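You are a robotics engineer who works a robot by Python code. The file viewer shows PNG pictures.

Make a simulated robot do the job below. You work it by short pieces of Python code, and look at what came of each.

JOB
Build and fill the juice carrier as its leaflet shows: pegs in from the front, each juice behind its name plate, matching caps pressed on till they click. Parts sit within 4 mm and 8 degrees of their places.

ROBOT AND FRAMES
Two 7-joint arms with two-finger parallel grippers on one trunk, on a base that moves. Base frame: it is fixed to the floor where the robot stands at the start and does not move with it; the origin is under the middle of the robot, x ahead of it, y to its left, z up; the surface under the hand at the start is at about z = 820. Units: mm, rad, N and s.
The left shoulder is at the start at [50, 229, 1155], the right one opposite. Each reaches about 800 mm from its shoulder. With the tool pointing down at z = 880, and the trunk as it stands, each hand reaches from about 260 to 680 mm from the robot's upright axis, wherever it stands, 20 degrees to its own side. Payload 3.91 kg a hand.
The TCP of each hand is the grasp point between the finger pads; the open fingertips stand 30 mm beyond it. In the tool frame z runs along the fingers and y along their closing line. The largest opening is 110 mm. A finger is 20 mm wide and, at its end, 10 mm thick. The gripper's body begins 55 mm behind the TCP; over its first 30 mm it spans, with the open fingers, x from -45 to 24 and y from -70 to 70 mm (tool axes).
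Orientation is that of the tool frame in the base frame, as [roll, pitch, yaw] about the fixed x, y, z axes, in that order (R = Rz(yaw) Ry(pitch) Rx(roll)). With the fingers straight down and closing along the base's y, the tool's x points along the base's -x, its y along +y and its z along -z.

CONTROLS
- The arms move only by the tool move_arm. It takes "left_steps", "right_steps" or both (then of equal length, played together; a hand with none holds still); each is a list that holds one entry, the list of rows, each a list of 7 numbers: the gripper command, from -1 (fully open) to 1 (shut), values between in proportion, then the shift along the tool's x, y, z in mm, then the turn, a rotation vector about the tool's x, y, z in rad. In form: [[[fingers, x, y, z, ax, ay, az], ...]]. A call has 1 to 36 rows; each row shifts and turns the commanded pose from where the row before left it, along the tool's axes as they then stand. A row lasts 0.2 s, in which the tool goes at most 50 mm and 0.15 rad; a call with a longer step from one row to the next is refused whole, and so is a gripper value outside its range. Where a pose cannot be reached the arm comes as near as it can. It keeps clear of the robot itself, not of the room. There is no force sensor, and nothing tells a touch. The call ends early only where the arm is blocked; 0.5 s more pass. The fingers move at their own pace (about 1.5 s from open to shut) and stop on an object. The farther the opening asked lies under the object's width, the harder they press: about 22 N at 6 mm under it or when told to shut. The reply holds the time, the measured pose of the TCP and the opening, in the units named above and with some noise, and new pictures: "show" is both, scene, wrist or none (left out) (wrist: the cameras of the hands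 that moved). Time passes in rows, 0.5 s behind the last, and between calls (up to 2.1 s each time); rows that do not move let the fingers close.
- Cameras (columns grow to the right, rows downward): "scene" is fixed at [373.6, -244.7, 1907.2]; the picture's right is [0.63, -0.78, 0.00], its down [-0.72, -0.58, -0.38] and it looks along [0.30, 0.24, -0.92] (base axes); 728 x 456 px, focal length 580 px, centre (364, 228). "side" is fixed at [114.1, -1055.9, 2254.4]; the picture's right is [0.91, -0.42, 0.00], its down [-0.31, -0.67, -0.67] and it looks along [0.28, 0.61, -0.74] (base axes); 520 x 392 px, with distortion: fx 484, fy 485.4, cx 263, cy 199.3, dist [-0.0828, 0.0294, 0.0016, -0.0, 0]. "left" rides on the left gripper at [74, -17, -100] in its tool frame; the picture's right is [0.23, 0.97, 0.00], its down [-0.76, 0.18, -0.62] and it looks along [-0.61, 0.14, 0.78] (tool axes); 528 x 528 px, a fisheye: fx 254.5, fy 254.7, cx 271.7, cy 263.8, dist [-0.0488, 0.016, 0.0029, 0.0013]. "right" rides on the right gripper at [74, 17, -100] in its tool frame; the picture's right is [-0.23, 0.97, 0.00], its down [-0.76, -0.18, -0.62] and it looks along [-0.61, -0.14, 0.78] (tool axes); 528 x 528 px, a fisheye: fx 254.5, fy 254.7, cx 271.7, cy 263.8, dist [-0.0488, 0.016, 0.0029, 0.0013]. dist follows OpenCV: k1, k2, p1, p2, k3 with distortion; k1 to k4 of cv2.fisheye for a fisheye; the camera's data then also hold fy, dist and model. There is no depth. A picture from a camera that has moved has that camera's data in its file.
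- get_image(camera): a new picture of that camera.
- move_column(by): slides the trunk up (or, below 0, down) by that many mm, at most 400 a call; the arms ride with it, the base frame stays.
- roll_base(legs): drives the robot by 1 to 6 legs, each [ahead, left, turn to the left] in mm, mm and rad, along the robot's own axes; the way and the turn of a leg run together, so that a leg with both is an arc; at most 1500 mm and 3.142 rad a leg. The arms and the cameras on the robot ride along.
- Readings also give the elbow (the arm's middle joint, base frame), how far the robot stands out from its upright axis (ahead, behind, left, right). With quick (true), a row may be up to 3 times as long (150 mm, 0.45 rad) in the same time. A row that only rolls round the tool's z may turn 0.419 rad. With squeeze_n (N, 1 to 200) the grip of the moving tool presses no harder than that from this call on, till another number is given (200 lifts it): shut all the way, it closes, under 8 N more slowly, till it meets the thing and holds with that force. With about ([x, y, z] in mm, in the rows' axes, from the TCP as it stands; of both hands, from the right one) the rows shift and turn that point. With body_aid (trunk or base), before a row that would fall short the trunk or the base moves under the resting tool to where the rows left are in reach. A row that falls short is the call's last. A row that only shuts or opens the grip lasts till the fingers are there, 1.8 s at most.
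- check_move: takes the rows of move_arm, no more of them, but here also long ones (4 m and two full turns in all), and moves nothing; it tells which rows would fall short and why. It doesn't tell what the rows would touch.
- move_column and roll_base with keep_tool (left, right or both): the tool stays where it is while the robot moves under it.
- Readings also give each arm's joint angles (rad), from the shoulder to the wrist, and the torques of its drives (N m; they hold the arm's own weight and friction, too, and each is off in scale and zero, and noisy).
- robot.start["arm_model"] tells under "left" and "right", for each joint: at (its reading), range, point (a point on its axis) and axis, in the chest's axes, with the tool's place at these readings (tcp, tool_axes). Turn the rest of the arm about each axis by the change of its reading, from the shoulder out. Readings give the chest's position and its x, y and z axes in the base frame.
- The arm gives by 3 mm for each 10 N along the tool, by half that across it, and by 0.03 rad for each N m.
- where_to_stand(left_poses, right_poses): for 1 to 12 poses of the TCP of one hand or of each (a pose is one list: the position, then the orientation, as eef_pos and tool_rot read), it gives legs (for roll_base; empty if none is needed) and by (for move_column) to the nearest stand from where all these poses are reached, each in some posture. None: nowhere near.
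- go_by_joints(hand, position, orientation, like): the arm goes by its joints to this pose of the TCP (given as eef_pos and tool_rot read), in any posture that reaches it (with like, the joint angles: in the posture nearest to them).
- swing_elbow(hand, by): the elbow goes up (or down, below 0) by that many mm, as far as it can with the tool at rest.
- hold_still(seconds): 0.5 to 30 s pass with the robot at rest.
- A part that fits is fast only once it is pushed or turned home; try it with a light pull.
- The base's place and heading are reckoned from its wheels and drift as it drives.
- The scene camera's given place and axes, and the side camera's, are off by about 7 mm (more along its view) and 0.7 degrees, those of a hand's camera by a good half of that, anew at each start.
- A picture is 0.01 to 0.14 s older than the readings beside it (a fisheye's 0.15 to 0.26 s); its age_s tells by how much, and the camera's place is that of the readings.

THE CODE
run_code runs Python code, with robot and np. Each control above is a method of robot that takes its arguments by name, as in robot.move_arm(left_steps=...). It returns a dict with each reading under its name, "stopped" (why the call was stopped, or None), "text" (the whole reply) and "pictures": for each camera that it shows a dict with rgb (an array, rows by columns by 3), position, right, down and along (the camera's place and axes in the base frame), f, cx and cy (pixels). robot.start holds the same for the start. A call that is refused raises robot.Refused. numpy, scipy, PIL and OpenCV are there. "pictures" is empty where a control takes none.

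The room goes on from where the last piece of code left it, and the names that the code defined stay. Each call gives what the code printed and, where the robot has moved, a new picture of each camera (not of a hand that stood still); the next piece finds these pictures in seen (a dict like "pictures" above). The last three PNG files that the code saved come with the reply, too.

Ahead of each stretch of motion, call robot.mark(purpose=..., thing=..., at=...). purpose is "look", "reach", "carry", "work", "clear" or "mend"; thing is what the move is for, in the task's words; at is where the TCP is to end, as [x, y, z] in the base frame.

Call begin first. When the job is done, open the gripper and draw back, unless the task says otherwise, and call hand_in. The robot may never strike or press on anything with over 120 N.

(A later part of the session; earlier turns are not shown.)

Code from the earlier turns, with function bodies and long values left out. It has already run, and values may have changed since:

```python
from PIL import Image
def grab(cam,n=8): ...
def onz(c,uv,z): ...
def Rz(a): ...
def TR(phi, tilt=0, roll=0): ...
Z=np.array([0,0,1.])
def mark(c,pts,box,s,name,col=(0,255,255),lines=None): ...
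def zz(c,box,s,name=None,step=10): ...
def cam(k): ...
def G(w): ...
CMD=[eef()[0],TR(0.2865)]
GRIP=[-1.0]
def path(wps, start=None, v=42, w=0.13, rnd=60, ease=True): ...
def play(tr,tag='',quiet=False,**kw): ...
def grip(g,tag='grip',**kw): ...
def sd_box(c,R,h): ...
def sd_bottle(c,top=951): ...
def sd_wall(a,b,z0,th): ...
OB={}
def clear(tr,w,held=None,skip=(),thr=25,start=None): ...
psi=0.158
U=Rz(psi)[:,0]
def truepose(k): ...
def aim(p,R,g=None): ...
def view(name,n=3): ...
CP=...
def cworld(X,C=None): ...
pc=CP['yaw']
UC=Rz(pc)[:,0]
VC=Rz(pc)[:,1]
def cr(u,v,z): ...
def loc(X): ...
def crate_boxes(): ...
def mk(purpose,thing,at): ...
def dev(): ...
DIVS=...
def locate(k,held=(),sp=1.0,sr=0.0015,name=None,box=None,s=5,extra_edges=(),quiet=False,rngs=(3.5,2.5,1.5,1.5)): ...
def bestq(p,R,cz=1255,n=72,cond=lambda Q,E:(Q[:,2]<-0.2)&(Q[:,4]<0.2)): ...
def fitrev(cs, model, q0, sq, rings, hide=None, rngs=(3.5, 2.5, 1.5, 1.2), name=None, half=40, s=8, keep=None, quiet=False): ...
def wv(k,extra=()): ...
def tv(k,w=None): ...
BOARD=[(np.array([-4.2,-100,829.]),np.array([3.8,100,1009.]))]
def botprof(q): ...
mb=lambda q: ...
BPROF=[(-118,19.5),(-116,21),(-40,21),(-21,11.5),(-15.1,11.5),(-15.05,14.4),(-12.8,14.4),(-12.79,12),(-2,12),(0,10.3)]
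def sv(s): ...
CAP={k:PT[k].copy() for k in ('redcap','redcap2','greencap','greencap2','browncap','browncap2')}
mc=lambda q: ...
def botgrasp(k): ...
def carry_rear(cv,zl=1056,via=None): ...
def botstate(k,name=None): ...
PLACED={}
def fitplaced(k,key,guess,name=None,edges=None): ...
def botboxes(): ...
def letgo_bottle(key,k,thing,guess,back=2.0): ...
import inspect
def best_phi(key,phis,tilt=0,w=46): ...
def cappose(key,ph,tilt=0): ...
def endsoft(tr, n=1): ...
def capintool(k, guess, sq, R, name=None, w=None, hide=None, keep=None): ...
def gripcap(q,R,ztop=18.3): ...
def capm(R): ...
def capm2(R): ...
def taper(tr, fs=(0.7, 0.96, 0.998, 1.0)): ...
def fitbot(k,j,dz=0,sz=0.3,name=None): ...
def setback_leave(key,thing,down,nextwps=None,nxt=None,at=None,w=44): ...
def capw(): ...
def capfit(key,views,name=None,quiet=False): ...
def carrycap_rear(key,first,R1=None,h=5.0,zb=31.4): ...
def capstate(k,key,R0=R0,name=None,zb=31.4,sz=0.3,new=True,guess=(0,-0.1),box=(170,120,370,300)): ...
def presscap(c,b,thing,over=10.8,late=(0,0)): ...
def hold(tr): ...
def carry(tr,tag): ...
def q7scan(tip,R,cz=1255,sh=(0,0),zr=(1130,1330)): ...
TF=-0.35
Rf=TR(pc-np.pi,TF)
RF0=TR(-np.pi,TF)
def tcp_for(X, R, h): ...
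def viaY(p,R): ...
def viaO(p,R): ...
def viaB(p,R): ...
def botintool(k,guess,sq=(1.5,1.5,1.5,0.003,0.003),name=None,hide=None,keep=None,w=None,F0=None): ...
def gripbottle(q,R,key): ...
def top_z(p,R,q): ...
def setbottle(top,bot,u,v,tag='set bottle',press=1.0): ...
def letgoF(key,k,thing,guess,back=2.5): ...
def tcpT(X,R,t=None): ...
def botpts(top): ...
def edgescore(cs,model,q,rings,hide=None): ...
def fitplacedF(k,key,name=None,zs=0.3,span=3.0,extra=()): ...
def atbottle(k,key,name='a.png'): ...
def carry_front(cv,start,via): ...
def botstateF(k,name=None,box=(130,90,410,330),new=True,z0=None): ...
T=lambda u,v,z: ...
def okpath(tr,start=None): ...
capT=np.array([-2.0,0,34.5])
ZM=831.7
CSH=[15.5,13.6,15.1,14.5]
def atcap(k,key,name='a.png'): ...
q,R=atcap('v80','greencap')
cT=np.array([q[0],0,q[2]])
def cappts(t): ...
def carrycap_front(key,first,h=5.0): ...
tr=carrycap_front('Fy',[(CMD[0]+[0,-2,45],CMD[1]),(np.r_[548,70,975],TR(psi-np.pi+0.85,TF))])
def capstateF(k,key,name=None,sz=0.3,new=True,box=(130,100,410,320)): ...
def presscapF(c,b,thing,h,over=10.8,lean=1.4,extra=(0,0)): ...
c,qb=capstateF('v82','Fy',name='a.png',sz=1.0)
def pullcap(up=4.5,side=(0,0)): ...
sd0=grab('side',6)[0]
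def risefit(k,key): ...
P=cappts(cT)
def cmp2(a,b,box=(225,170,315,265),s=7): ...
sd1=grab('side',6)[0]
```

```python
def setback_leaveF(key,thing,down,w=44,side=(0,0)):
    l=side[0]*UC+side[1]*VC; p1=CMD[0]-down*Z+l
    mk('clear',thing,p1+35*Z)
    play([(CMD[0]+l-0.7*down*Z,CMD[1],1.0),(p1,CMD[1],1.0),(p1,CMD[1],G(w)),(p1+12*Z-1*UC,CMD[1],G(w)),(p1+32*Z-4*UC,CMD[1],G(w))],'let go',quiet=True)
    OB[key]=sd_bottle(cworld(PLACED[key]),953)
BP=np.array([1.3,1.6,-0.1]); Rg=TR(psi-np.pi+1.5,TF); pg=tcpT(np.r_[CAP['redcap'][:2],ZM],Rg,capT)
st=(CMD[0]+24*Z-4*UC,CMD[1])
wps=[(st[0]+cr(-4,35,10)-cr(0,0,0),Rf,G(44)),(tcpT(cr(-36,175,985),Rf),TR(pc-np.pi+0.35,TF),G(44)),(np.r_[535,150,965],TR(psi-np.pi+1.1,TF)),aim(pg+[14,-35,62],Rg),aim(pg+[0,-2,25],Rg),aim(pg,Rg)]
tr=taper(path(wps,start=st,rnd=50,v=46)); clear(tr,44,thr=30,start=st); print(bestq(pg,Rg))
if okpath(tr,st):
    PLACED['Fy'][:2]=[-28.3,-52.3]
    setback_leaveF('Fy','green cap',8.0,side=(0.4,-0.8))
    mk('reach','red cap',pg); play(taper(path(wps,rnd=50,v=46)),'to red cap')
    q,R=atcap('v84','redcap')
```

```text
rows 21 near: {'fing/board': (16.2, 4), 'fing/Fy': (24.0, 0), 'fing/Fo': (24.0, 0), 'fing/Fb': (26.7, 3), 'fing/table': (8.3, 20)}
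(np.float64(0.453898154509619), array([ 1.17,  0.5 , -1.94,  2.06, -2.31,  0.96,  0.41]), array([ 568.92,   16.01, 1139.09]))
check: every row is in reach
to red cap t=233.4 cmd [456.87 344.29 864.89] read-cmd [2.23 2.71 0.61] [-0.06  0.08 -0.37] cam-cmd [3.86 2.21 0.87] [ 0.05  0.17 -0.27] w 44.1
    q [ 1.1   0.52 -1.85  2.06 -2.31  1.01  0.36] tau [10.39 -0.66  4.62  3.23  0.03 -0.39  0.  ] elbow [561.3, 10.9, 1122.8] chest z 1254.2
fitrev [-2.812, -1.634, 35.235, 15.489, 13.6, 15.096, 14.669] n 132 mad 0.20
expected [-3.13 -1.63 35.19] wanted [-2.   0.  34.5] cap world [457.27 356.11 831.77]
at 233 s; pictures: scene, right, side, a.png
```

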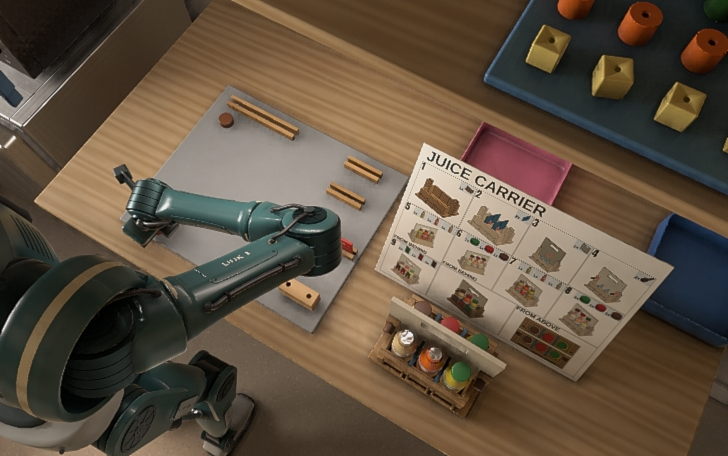

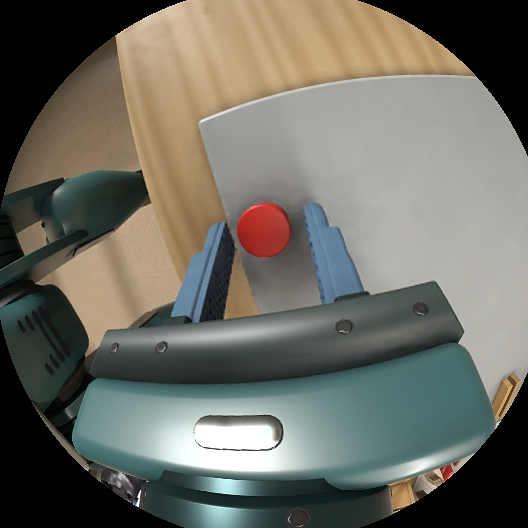

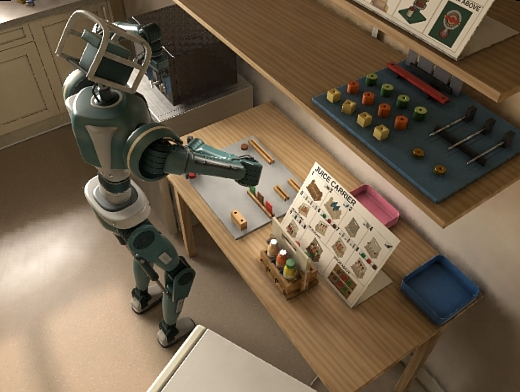

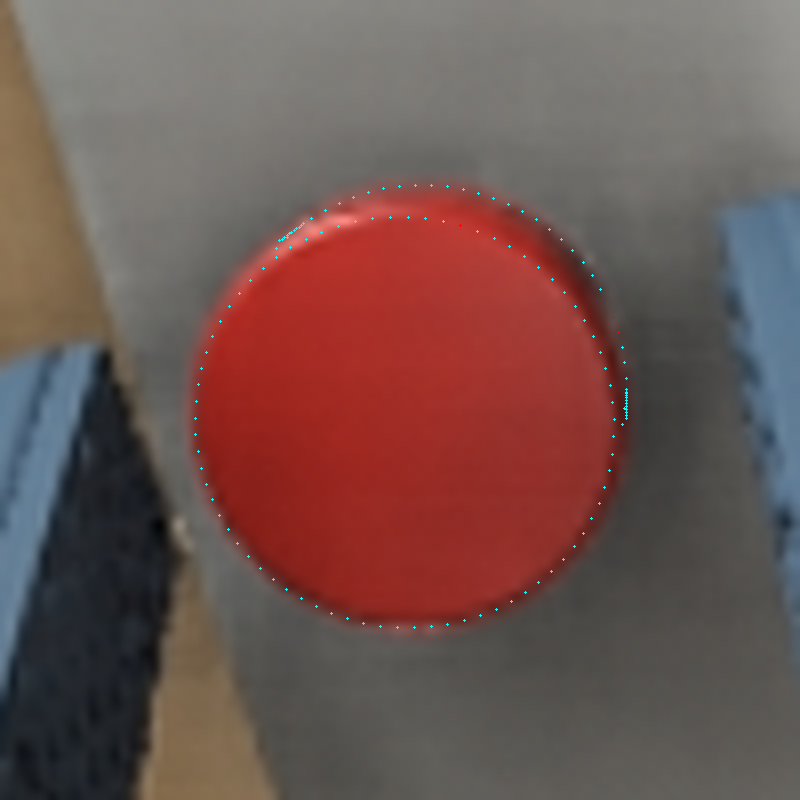

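```python
SA=grab('scene',10)[0]; SDA=grab('side',10)[0]
def gripcapF(q,R):
    d=np.array(q[:3])-capT; mv=np.abs(d).max()>0.9; tgt=CMD[0]+R@d if mv else CMD[0]
    play(([(tgt,CMD[1],GRIP[0])] if mv else [])+[(tgt,CMD[1],1.0)],'grip cap'); return (capT+0.4*d*[1,0,1]) if mv else np.array([q[0],0,q[2]])
cT=gripcapF(q,R)
BP=np.array([0.8,0.8,-2.6]); PLACED['Fo'][:2]=[-27.0,-1.1]
tr=carrycap_front('Fo',[(CMD[0]+[2,-4,40],CMD[1]),(np.r_[535,150,965],TR(psi-np.pi+1.1,TF))]); clear(tr,30,held=cappts(cT),thr=20,skip=['table'])
if okpath(tr):
    mk('carry','red cap',tcpT(cr(-27,-1,935.5),Rf,cT)); carry(tr,'carry red cap')
    c,qb=capstateF('v85','Fo',name='a.png')
    for j in ('Fb',): print(j,PLACED[j],end=' '); fitplacedF('v85',j,span=1.5)
```

```text
grip cap t=234.1 cmd [455.28 343.64 863.93] read-cmd [3.42 1.56 1.17] [-0.01  0.09 -0.37] cam-cmd [3.16 1.24 0.73] [ 0.03  0.09 -0.36] w 30.0
    q [ 1.1   0.52 -1.85  2.06 -2.32  1.01  0.36] tau [11.15 -0.99  4.75  2.78  0.16 -0.19 -0.04] elbow [563.5, 5.8, 1120.7] chest z 1254.2
rows 22 near: {'held/board': (8.4, 21), 'fing/board': (14.0, 21), 'fing/Fo': (8.1, 21), 'held/Fo': (5.4, 21), 'fing/Fb': (17.2, 18), 'fing/Fy': (12.8, 21)}
check: every row is in reach
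carry red cap t=238.6 cmd [ 571.62 -224.93  987.88] read-cmd [0.98 1.53 0.92] [-0.26  0.08 -0.37] cam-cmd [-0.76  3.58  0.71] [-0.2   0.13 -0.38] w 29.7
    q [ 1.36  2.12 -1.76  1.93 -1.59  0.84 -0.03] tau [-1.47  2.35  5.48 -0.01  0.21 -0.38 -0.02] elbow [225.0, -233.0, 1281.1] chest z 1254.7
locate v85 n 328 mad 0.20 corr [-0.03 -0.97 -2.56] [-0.01  0.    0.04] tool in crate [-37.63  -0.2  986.11]
cap in tool [-2.43  0.02 34.62] cap bottom in crate [-28.14  -0.41 952.72] lean deg [0.16 0.23] off bottle [-1.14  0.69  5.92]
fitrev [-26.729, -0.938, 946.882] n 64 mad 0.21
Fb [-28.62  52.32 947.08] fitrev [-28.283, 51.892, 946.746] n 102 mad 0.20
at 239 s; pictures: scene, right, side, b.png, c.png, a.png
```

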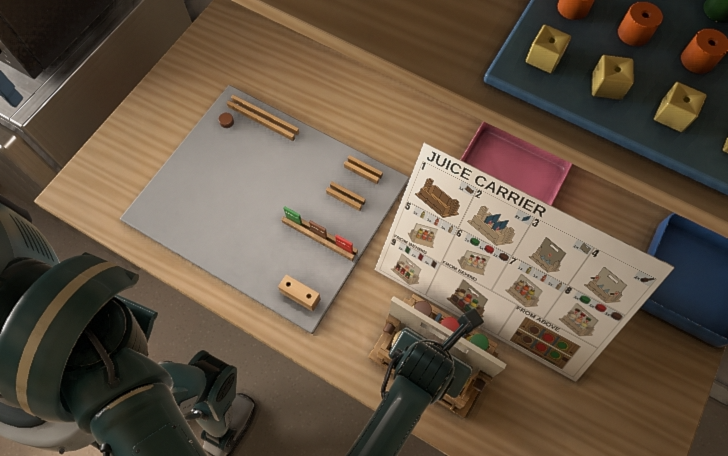

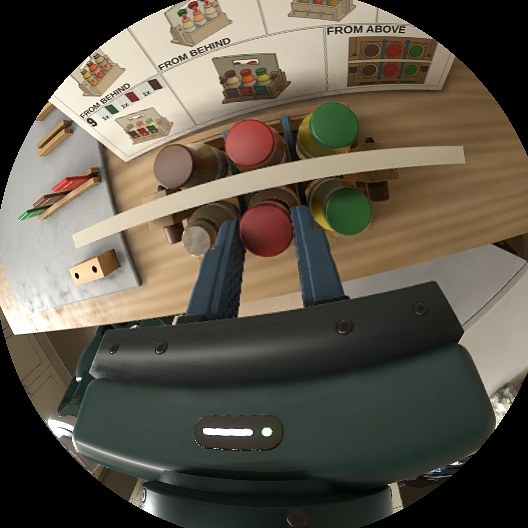

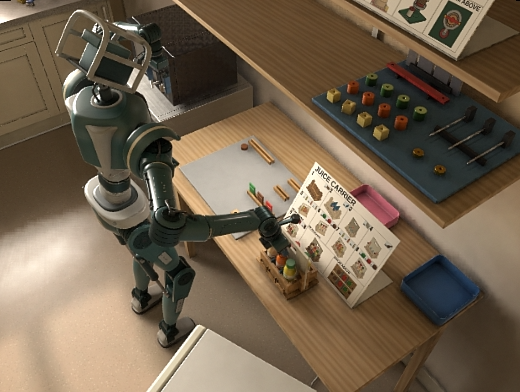

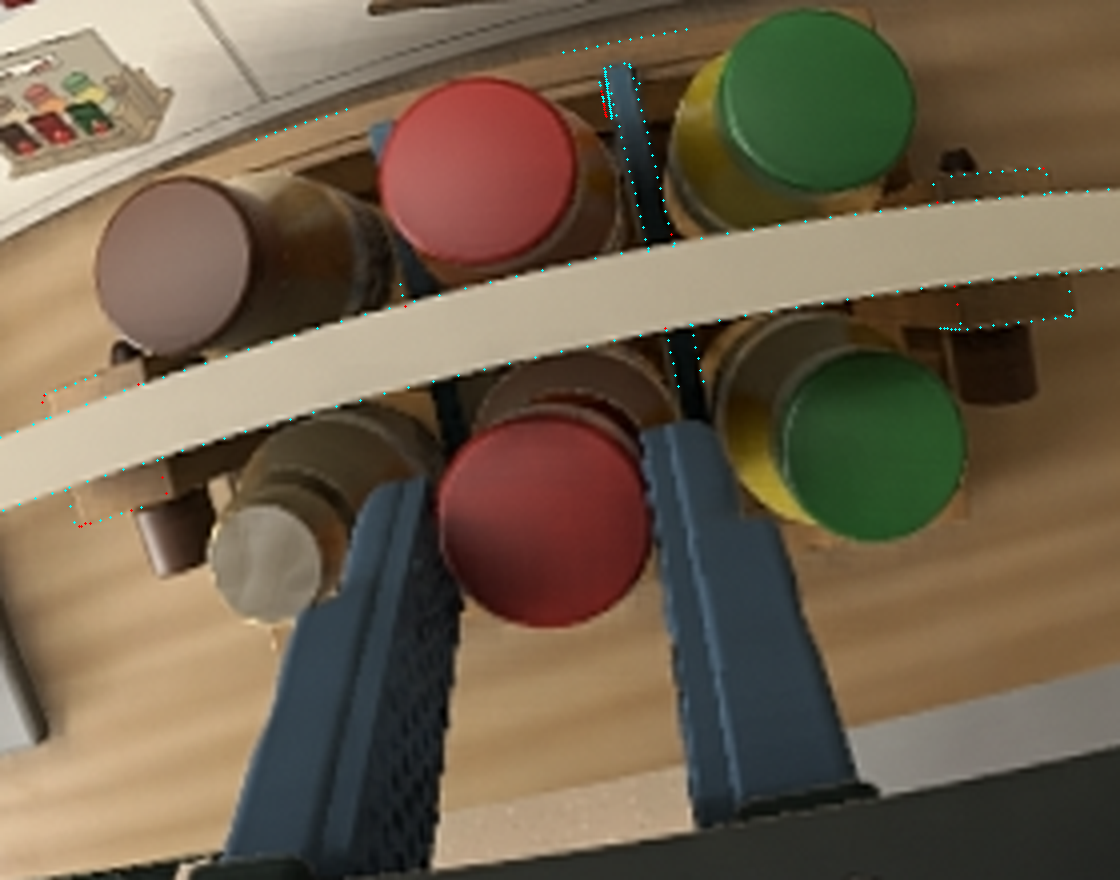

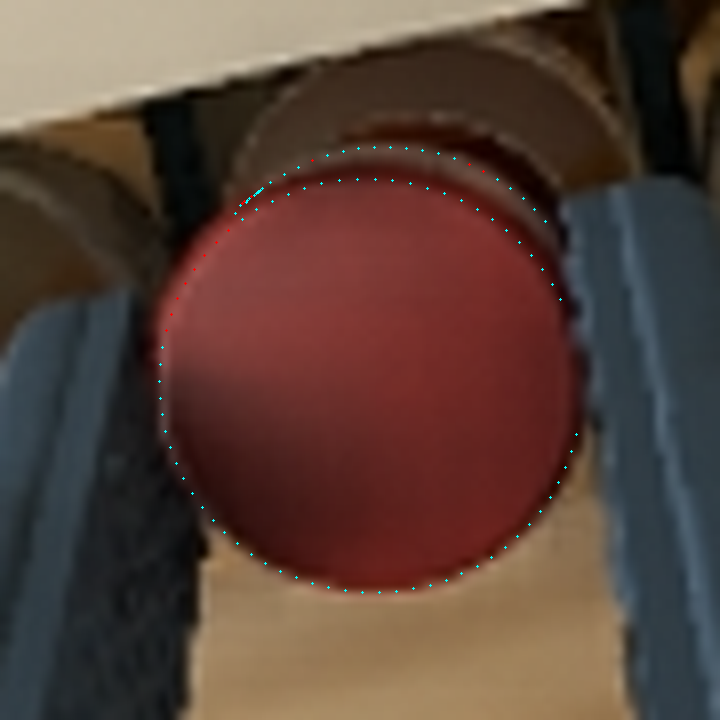

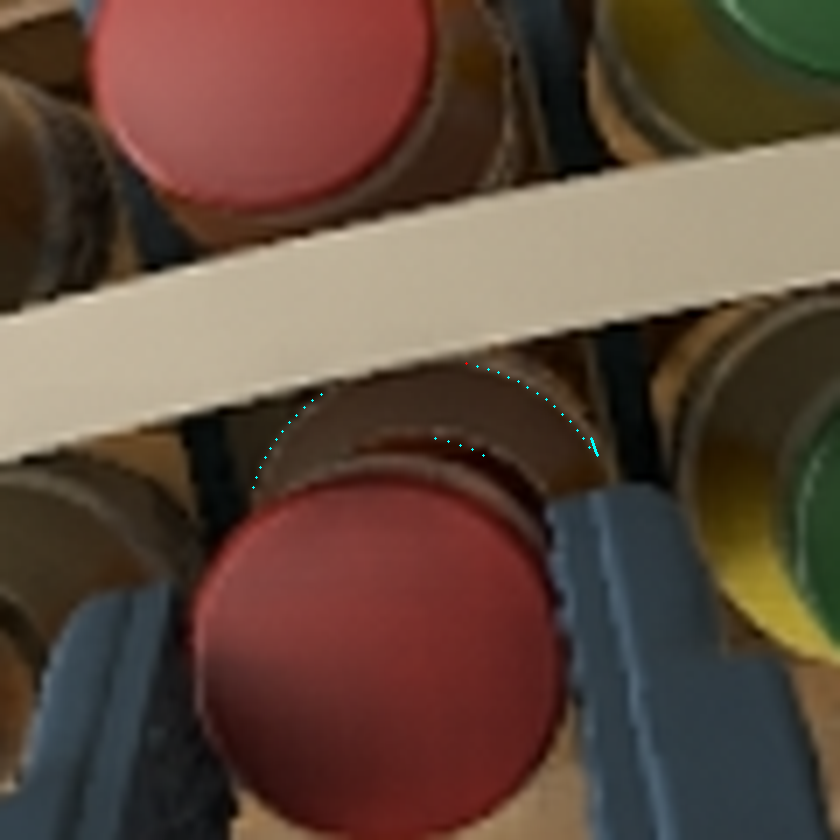

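```python
presscapF(c,[-26.8,-1.0],'red cap',5.9,over=11.5,lean=1.2,extra=(-0.2,0.3))
c,qb=capstateF('v86','Fo',name='a.png',sz=1.0); sd0=grab('side',6)[0]; sc0=grab('scene',4)[0]
```

```text
press cap t=240.3 cmd [ 573.98 -224.94  959.68] read-cmd [ 0.42  2.64 11.62] [-0.3  -0.9  -0.49] cam-cmd [ 0.06  2.33 10.53] [-0.39 -0.87 -0.32] w 30.1
    q [ 1.41  2.08 -1.86  1.89 -1.63  0.77 -0.02] tau [-5.51 -0.6  -0.72  0.81  0.42  0.77  0.06] elbow [238.9, -237.6, 1274.3] chest z 1258.7
locate v86 n 298 mad 0.20 corr [ 0.27 -1.48 -3.2 ] [-0.04  0.07  0.02] tool in crate [-34.63  -1.21 967.56]
cap in tool [-2.23  0.09 34.84] cap bottom in crate [-24.34  -1.64 934.2 ] lean deg [-0.77  0.46] off bottle [  2.66  -0.54 -12.6 ]
fitrev [-25.902, -1.369, 946.898] n 8 mad 0.09
at 240 s; pictures: scene, right, side, b.png, c.png, a.png
```

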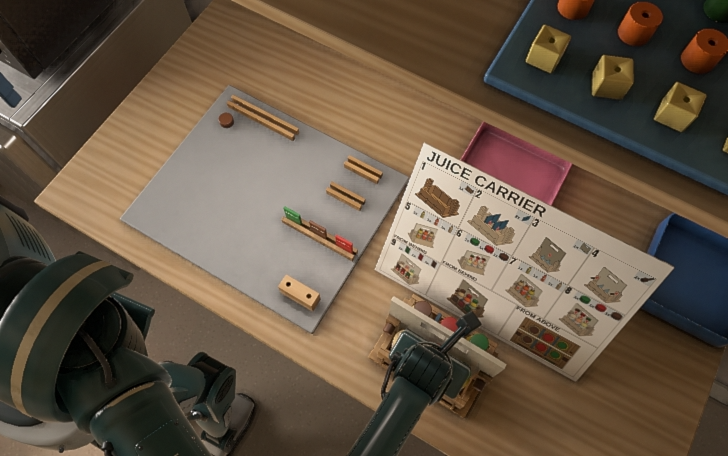

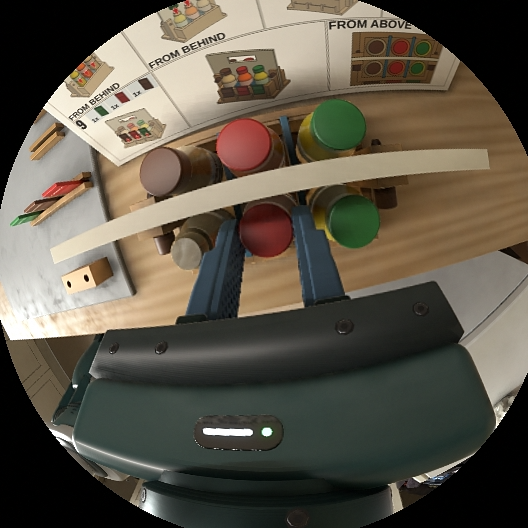

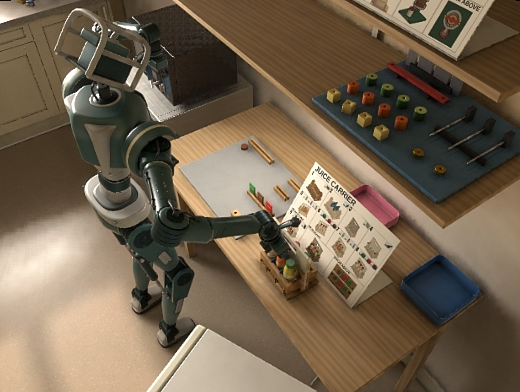

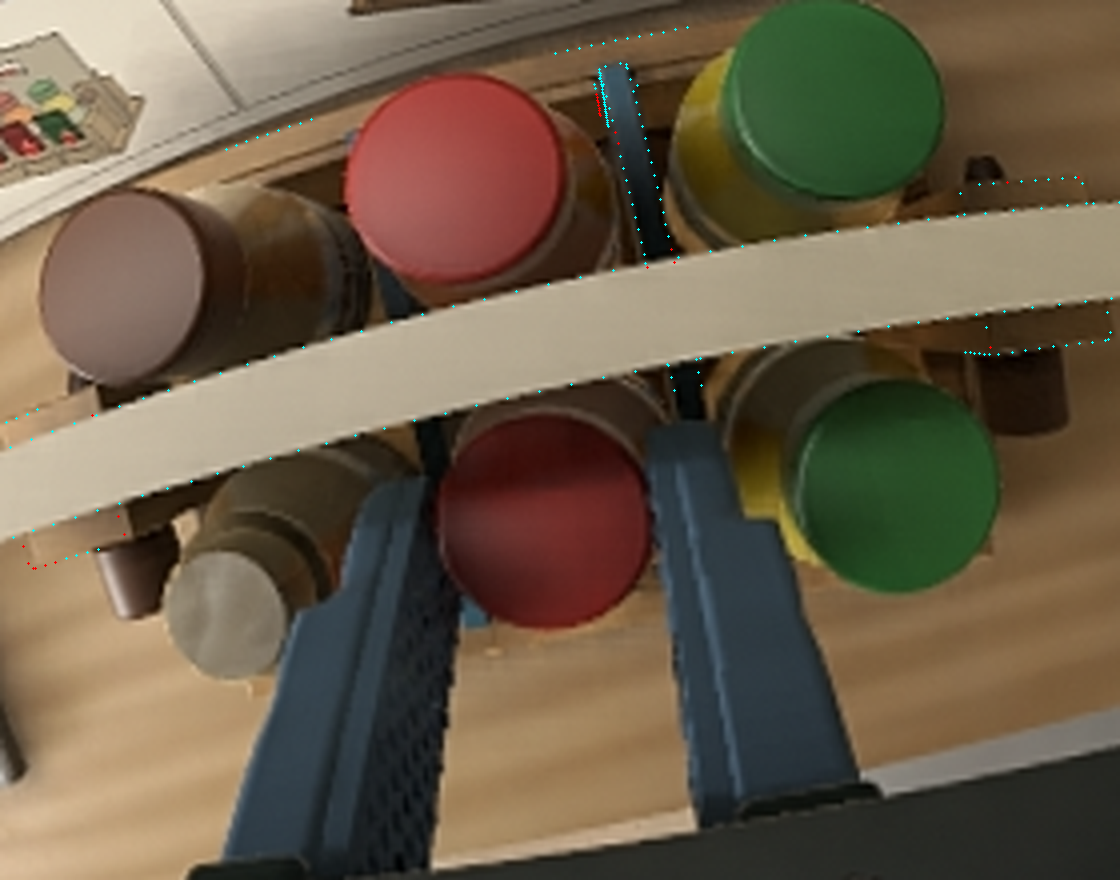

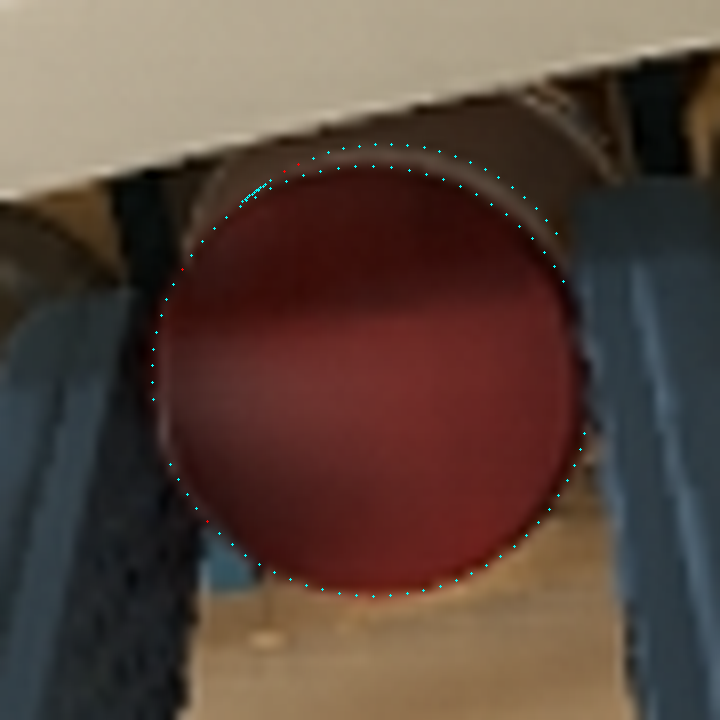

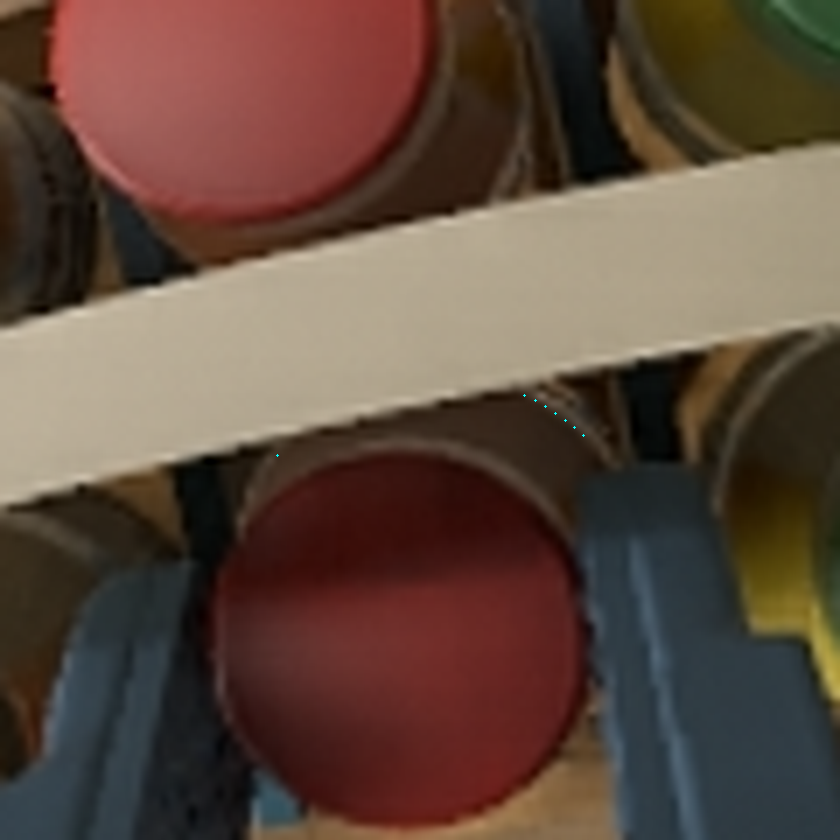

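```python
pullcap(up=5,side=(-2.2,0))
view('v87'); P=cappts(cT); p,R=locate('v87',[(P.min(0),P.max(0))],extra_edges=DIVS+BOARD); print('cap',loc(p+R@cT))
cmp2('v86','v87')
def cmpside(a,b,box=(262,238,307,288)): Image.fromarray(np.hstack([np.array(Image.fromarray(s['rgb']).crop(box).resize((585,650),Image.LANCZOS)) for s in (a,b)])).save('b.png')
sd1=grab('side',6)[0]; cmpside(sd0,sd1)
# the rail next to the brown cap
zz(cam('v67'),(350,50,490,230),6,'c.png')
```

```text
pull t=241.4 cmd [ 571.79 -225.21  976.72] read-cmd [0.01 2.01 0.08] [ 0.11  0.24 -0.34] cam-cmd [-0.76  1.64 -0.3 ] [ 0.08  0.23 -0.24] w 29.8
    q [ 1.4   2.1  -1.83  1.9  -1.6   0.81 -0.04] tau [-1.05  2.23  6.06  0.19  0.26 -0.46 -0.04] elbow [232.7, -236.3, 1278.7] chest z 1257.8
locate v87 n 324 mad 0.20 corr [ 1.14 -1.13 -3.04] [-0.03  0.02 -0.02] tool in crate [-36.27  -1.36 973.64]
cap [-26.66  -1.35 940.12]
at 241 s; pictures: scene, right, side, a.png, b.png, c.png
```

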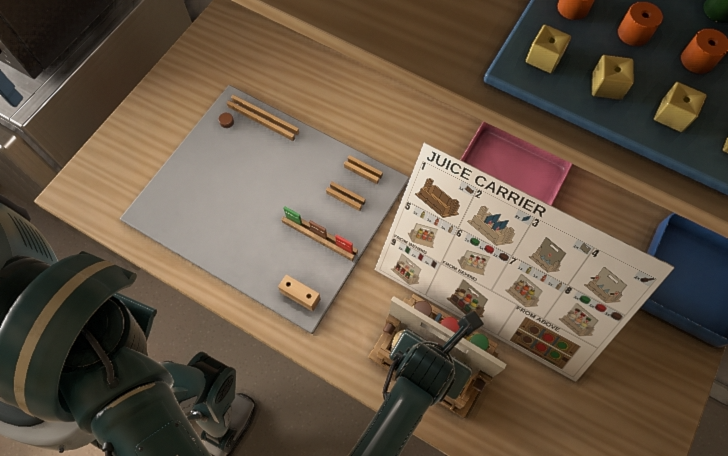

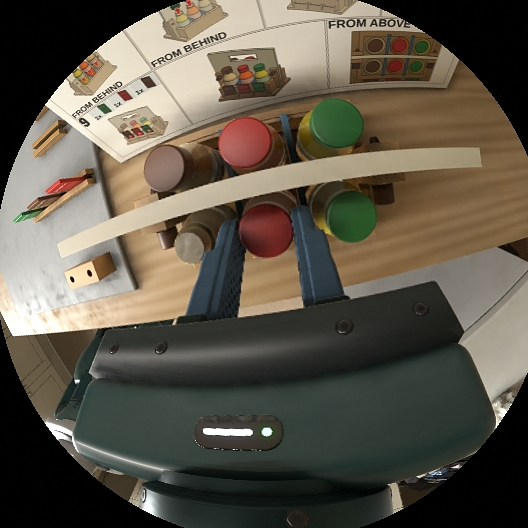

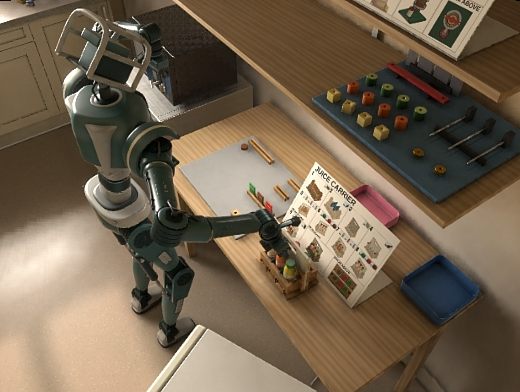

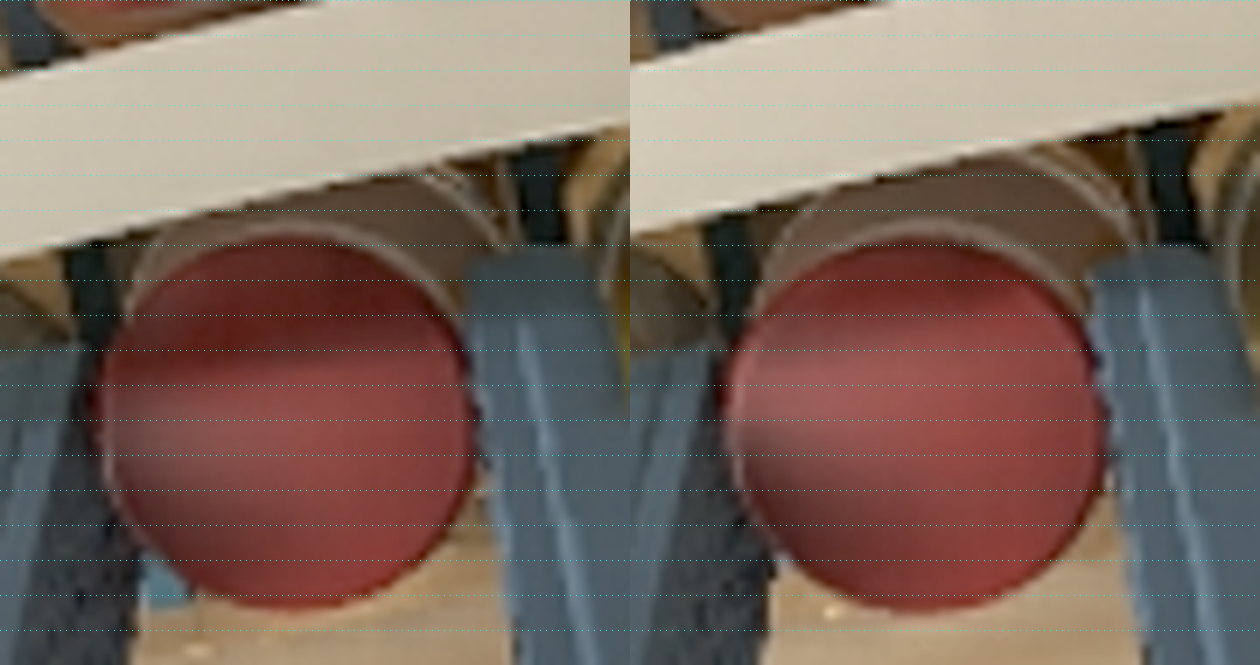

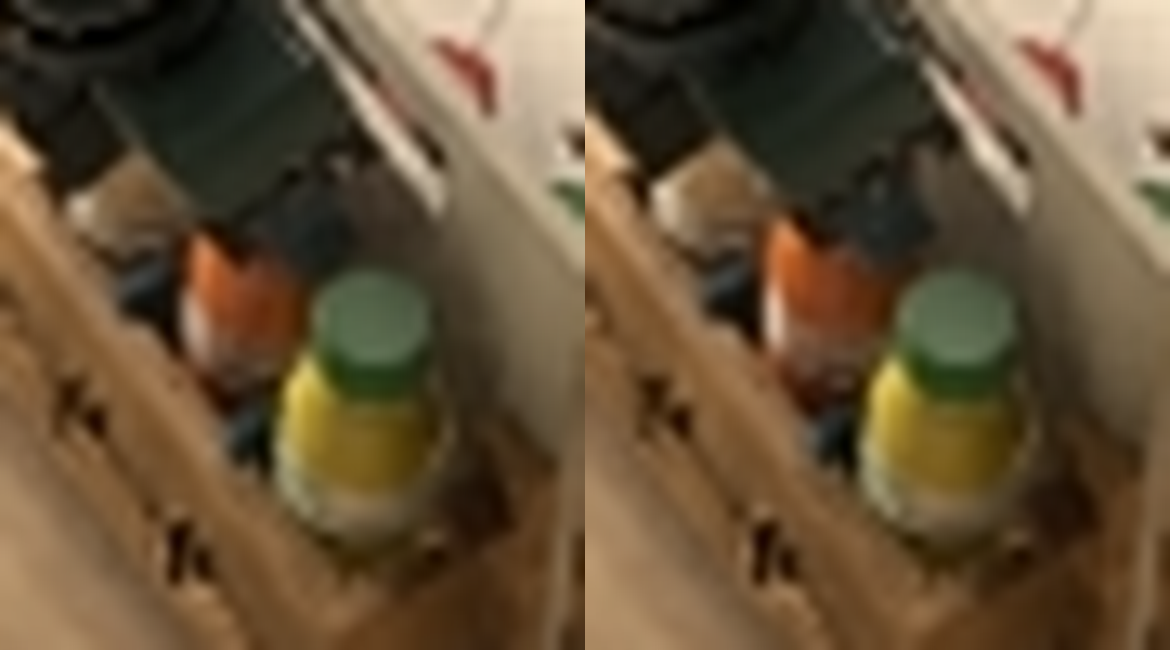

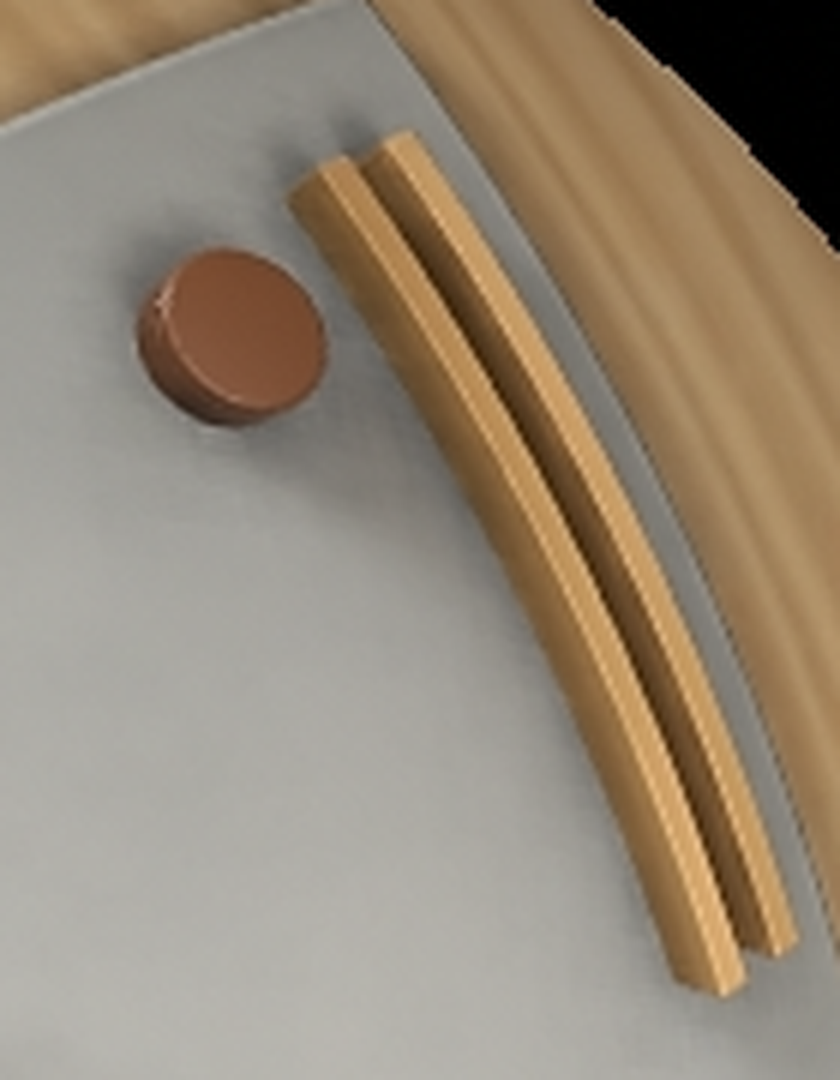

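```python
c67=cam('v67'); f=lambda x,y:np.array([350+x/6-0.5,50+y/6-0.5])
A=onz(c67,f(288,205),831.5); B_=onz(c67,f(673,978),831.5); print(A,B_,'cap to rail',(A-CAP['browncap'])@U,(B_-CAP['browncap'])@U)
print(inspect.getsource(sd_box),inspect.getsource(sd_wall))
```

```text
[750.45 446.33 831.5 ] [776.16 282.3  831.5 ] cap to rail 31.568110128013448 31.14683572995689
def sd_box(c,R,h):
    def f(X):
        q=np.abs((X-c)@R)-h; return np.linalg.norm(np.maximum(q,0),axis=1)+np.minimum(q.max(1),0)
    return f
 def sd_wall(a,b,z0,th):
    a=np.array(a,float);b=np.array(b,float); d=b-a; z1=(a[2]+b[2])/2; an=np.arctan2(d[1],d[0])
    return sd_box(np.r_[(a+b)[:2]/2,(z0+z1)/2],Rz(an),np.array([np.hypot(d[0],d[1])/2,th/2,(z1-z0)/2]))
at 241 s; pictures: none, as the robot has not moved
```

```python
OB['rail']=sd_wall(np.r_[(A+14*U)[:2],856],np.r_[(B_+14*U)[:2],856],831,28)
BP=np.array([1.8,1.8,0.2]); Rg=TR(psi-np.pi+0.2,TF); pg=tcpT(np.r_[CAP['browncap'][:2],ZM],Rg,capT)
st=(CMD[0]+25*Z-4*UC,CMD[1])
wps=[(st[0]+cr(-2,35,10)-cr(0,0,0),Rf,G(44)),(tcpT(cr(-32,175,985),Rf),TR(pc-np.pi+0.15,TF),G(44)),aim(pg+[-25,-55,75],Rg),aim(pg+[-2,-3,28],Rg),aim(pg,Rg)]
tr=taper(path(wps,start=st,rnd=50,v=46)); clear(tr,44,thr=35,start=st); print(bestq(pg,Rg))
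if okpath(tr,st):
    PLACED['Fo'][:2]=[-27.2,-0.8]
    setback_leaveF('Fo','red cap',6.6,side=(-0.4,0.6))
    mk('reach','brown cap',pg); play(taper(path(wps,rnd=50,v=46)),'to brown cap')
    q,R=atcap('v88','browncap')
```

```text
rows 20 near: {'fing/board': (16.6, 3), 'fing/Fy': (28.3, 0), 'fing/Fo': (24.7, 0), 'fing/Fb': (24.5, 0), 'fing/rail': (17.6, 18), 'fing/table': (8.0, 19)}
(np.float64(0.5580035709011075), array([ 1.14,  0.16, -1.59,  1.14, -2.25,  1.14,  1.07]), array([ 562.59,  121.14, 1124.25]))
check: every row is in reach
to brown cap t=247.2 cmd [711.08 417.71 864.59] read-cmd [4.12 1.59 0.91] [-0.   -0.06 -0.35] cam-cmd [2.1  0.76 0.27] [-0.04  0.16 -0.32] w 43.9
    q [ 1.21  0.15 -1.7   1.14 -2.16  1.08  1.12] tau [16.51 -1.15  4.85  1.43 -0.09 -0.22  0.  ] elbow [571.2, 123.5, 1143.1] chest z 1253.7
fitrev [-3.167, -0.61, 34.419, 15.519, 13.6, 15.116, 14.589] n 131 mad 0.17
expected [-3.76 -0.88 34.5 ] wanted [-2.   0.  34.5] cap world [722.79 422.93 831.98]
at 247 s; pictures: scene, right, side, a.png
```

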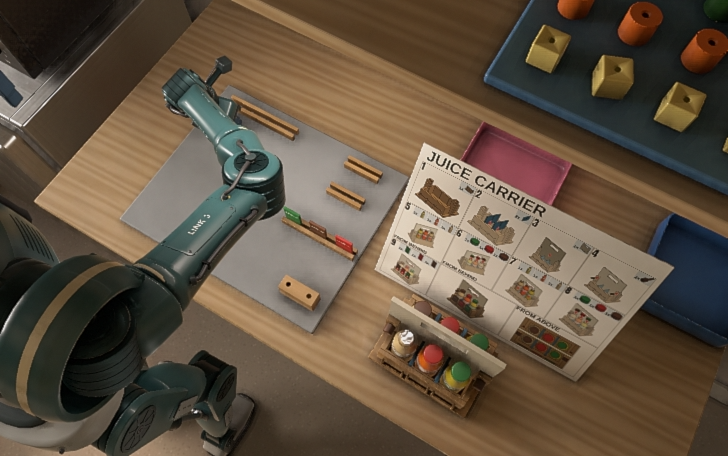

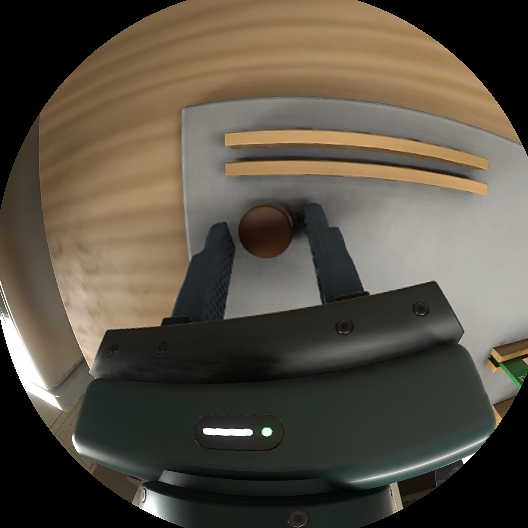

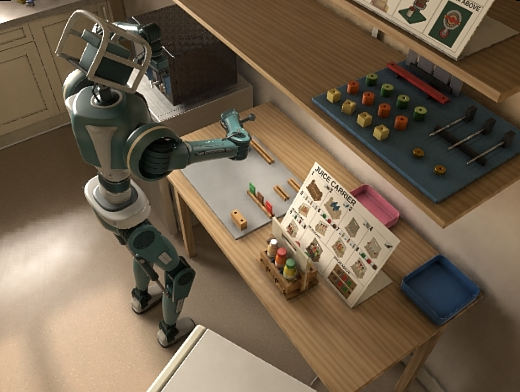

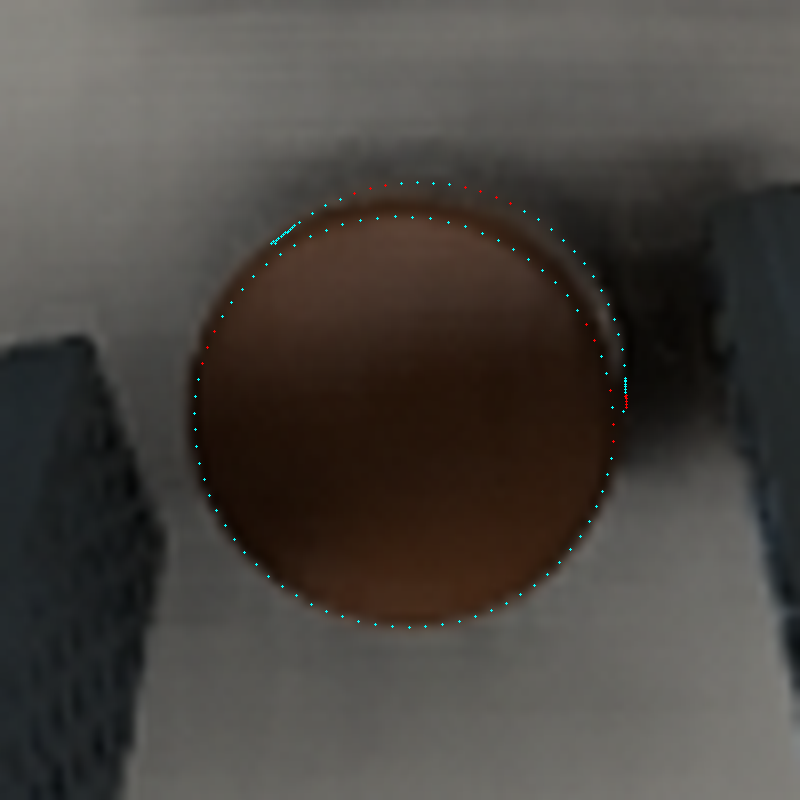

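```python
SB=grab('scene',10)[0]; SDB=grab('side',10)[0]
grip(1.0,'grip cap'); cT=np.array([q[0],0,q[2]])
BP=np.array([0.2,1.0,-2.2]); PLACED['Fb'][:2]=[-28.4,52.2]
tr=carrycap_front('Fb',[(CMD[0]+[-4,-4,45],CMD[1]),(np.r_[650,250,965],Rg)]); clear(tr,30,held=cappts(cT),thr=20,skip=['table'])
if okpath(tr):
    mk('carry','brown cap',tcpT(cr(-28,52.3,935.5),Rf,cT)); carry(tr,'carry brown cap')
    c,qb=capstateF('v89','Fb',name='a.png')
```

```text
grip cap t=247.9 cmd [711.08 417.71 864.59] read-cmd [4.12 1.49 0.81] [-0.   -0.06 -0.35] cam-cmd [2.11 0.66 0.26] [-0.04  0.16 -0.31] w 30.0
    q [ 1.21  0.15 -1.7   1.14 -2.16  1.08  1.12] tau [16.85 -1.52  4.9   1.2  -0.03 -0.14  0.  ] elbow [571.2, 123.5, 1143.1] chest z 1253.7
rows 21 near: {'held/board': (9.2, 19), 'fing/board': (13.9, 20), 'held/Fb': (5.0, 19), 'fing/Fb': (7.1, 19), 'fing/Fo': (14.2, 20)}
check: every row is in reach
carry brown cap t=252.3 cmd [ 565.22 -172.29  987.42] read-cmd [2.08 2.19 1.38] [-0.04  0.05 -0.  ] cam-cmd [0.95 3.02 1.53] [ 0.12  0.1  -0.12] w 30.0
    q [ 1.36  2.12 -1.76  2.1  -1.73  0.85  0.19] tau [-1.59  1.93  5.04  0.1   0.11 -0.43 -0.05] elbow [229.9, -235.1, 1279.7] chest z 1253.2
locate v89 n 317 mad 0.23 corr [-0.36 -0.81 -2.42] [-0.04  0.08 -0.01] tool in crate [-36.55  52.97 986.71]
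cap in tool [-3.21 -0.02 34.27] cap bottom in crate [-27.91  52.99 953.4 ] lean deg [ 0.16 -0.01] off bottle [0.49 0.79 6.6 ]
fitrev [-28.538, 52.568, 946.899] n 24 mad 0.15
at 252 s; pictures: scene, right, side, b.png, c.png, a.png
```

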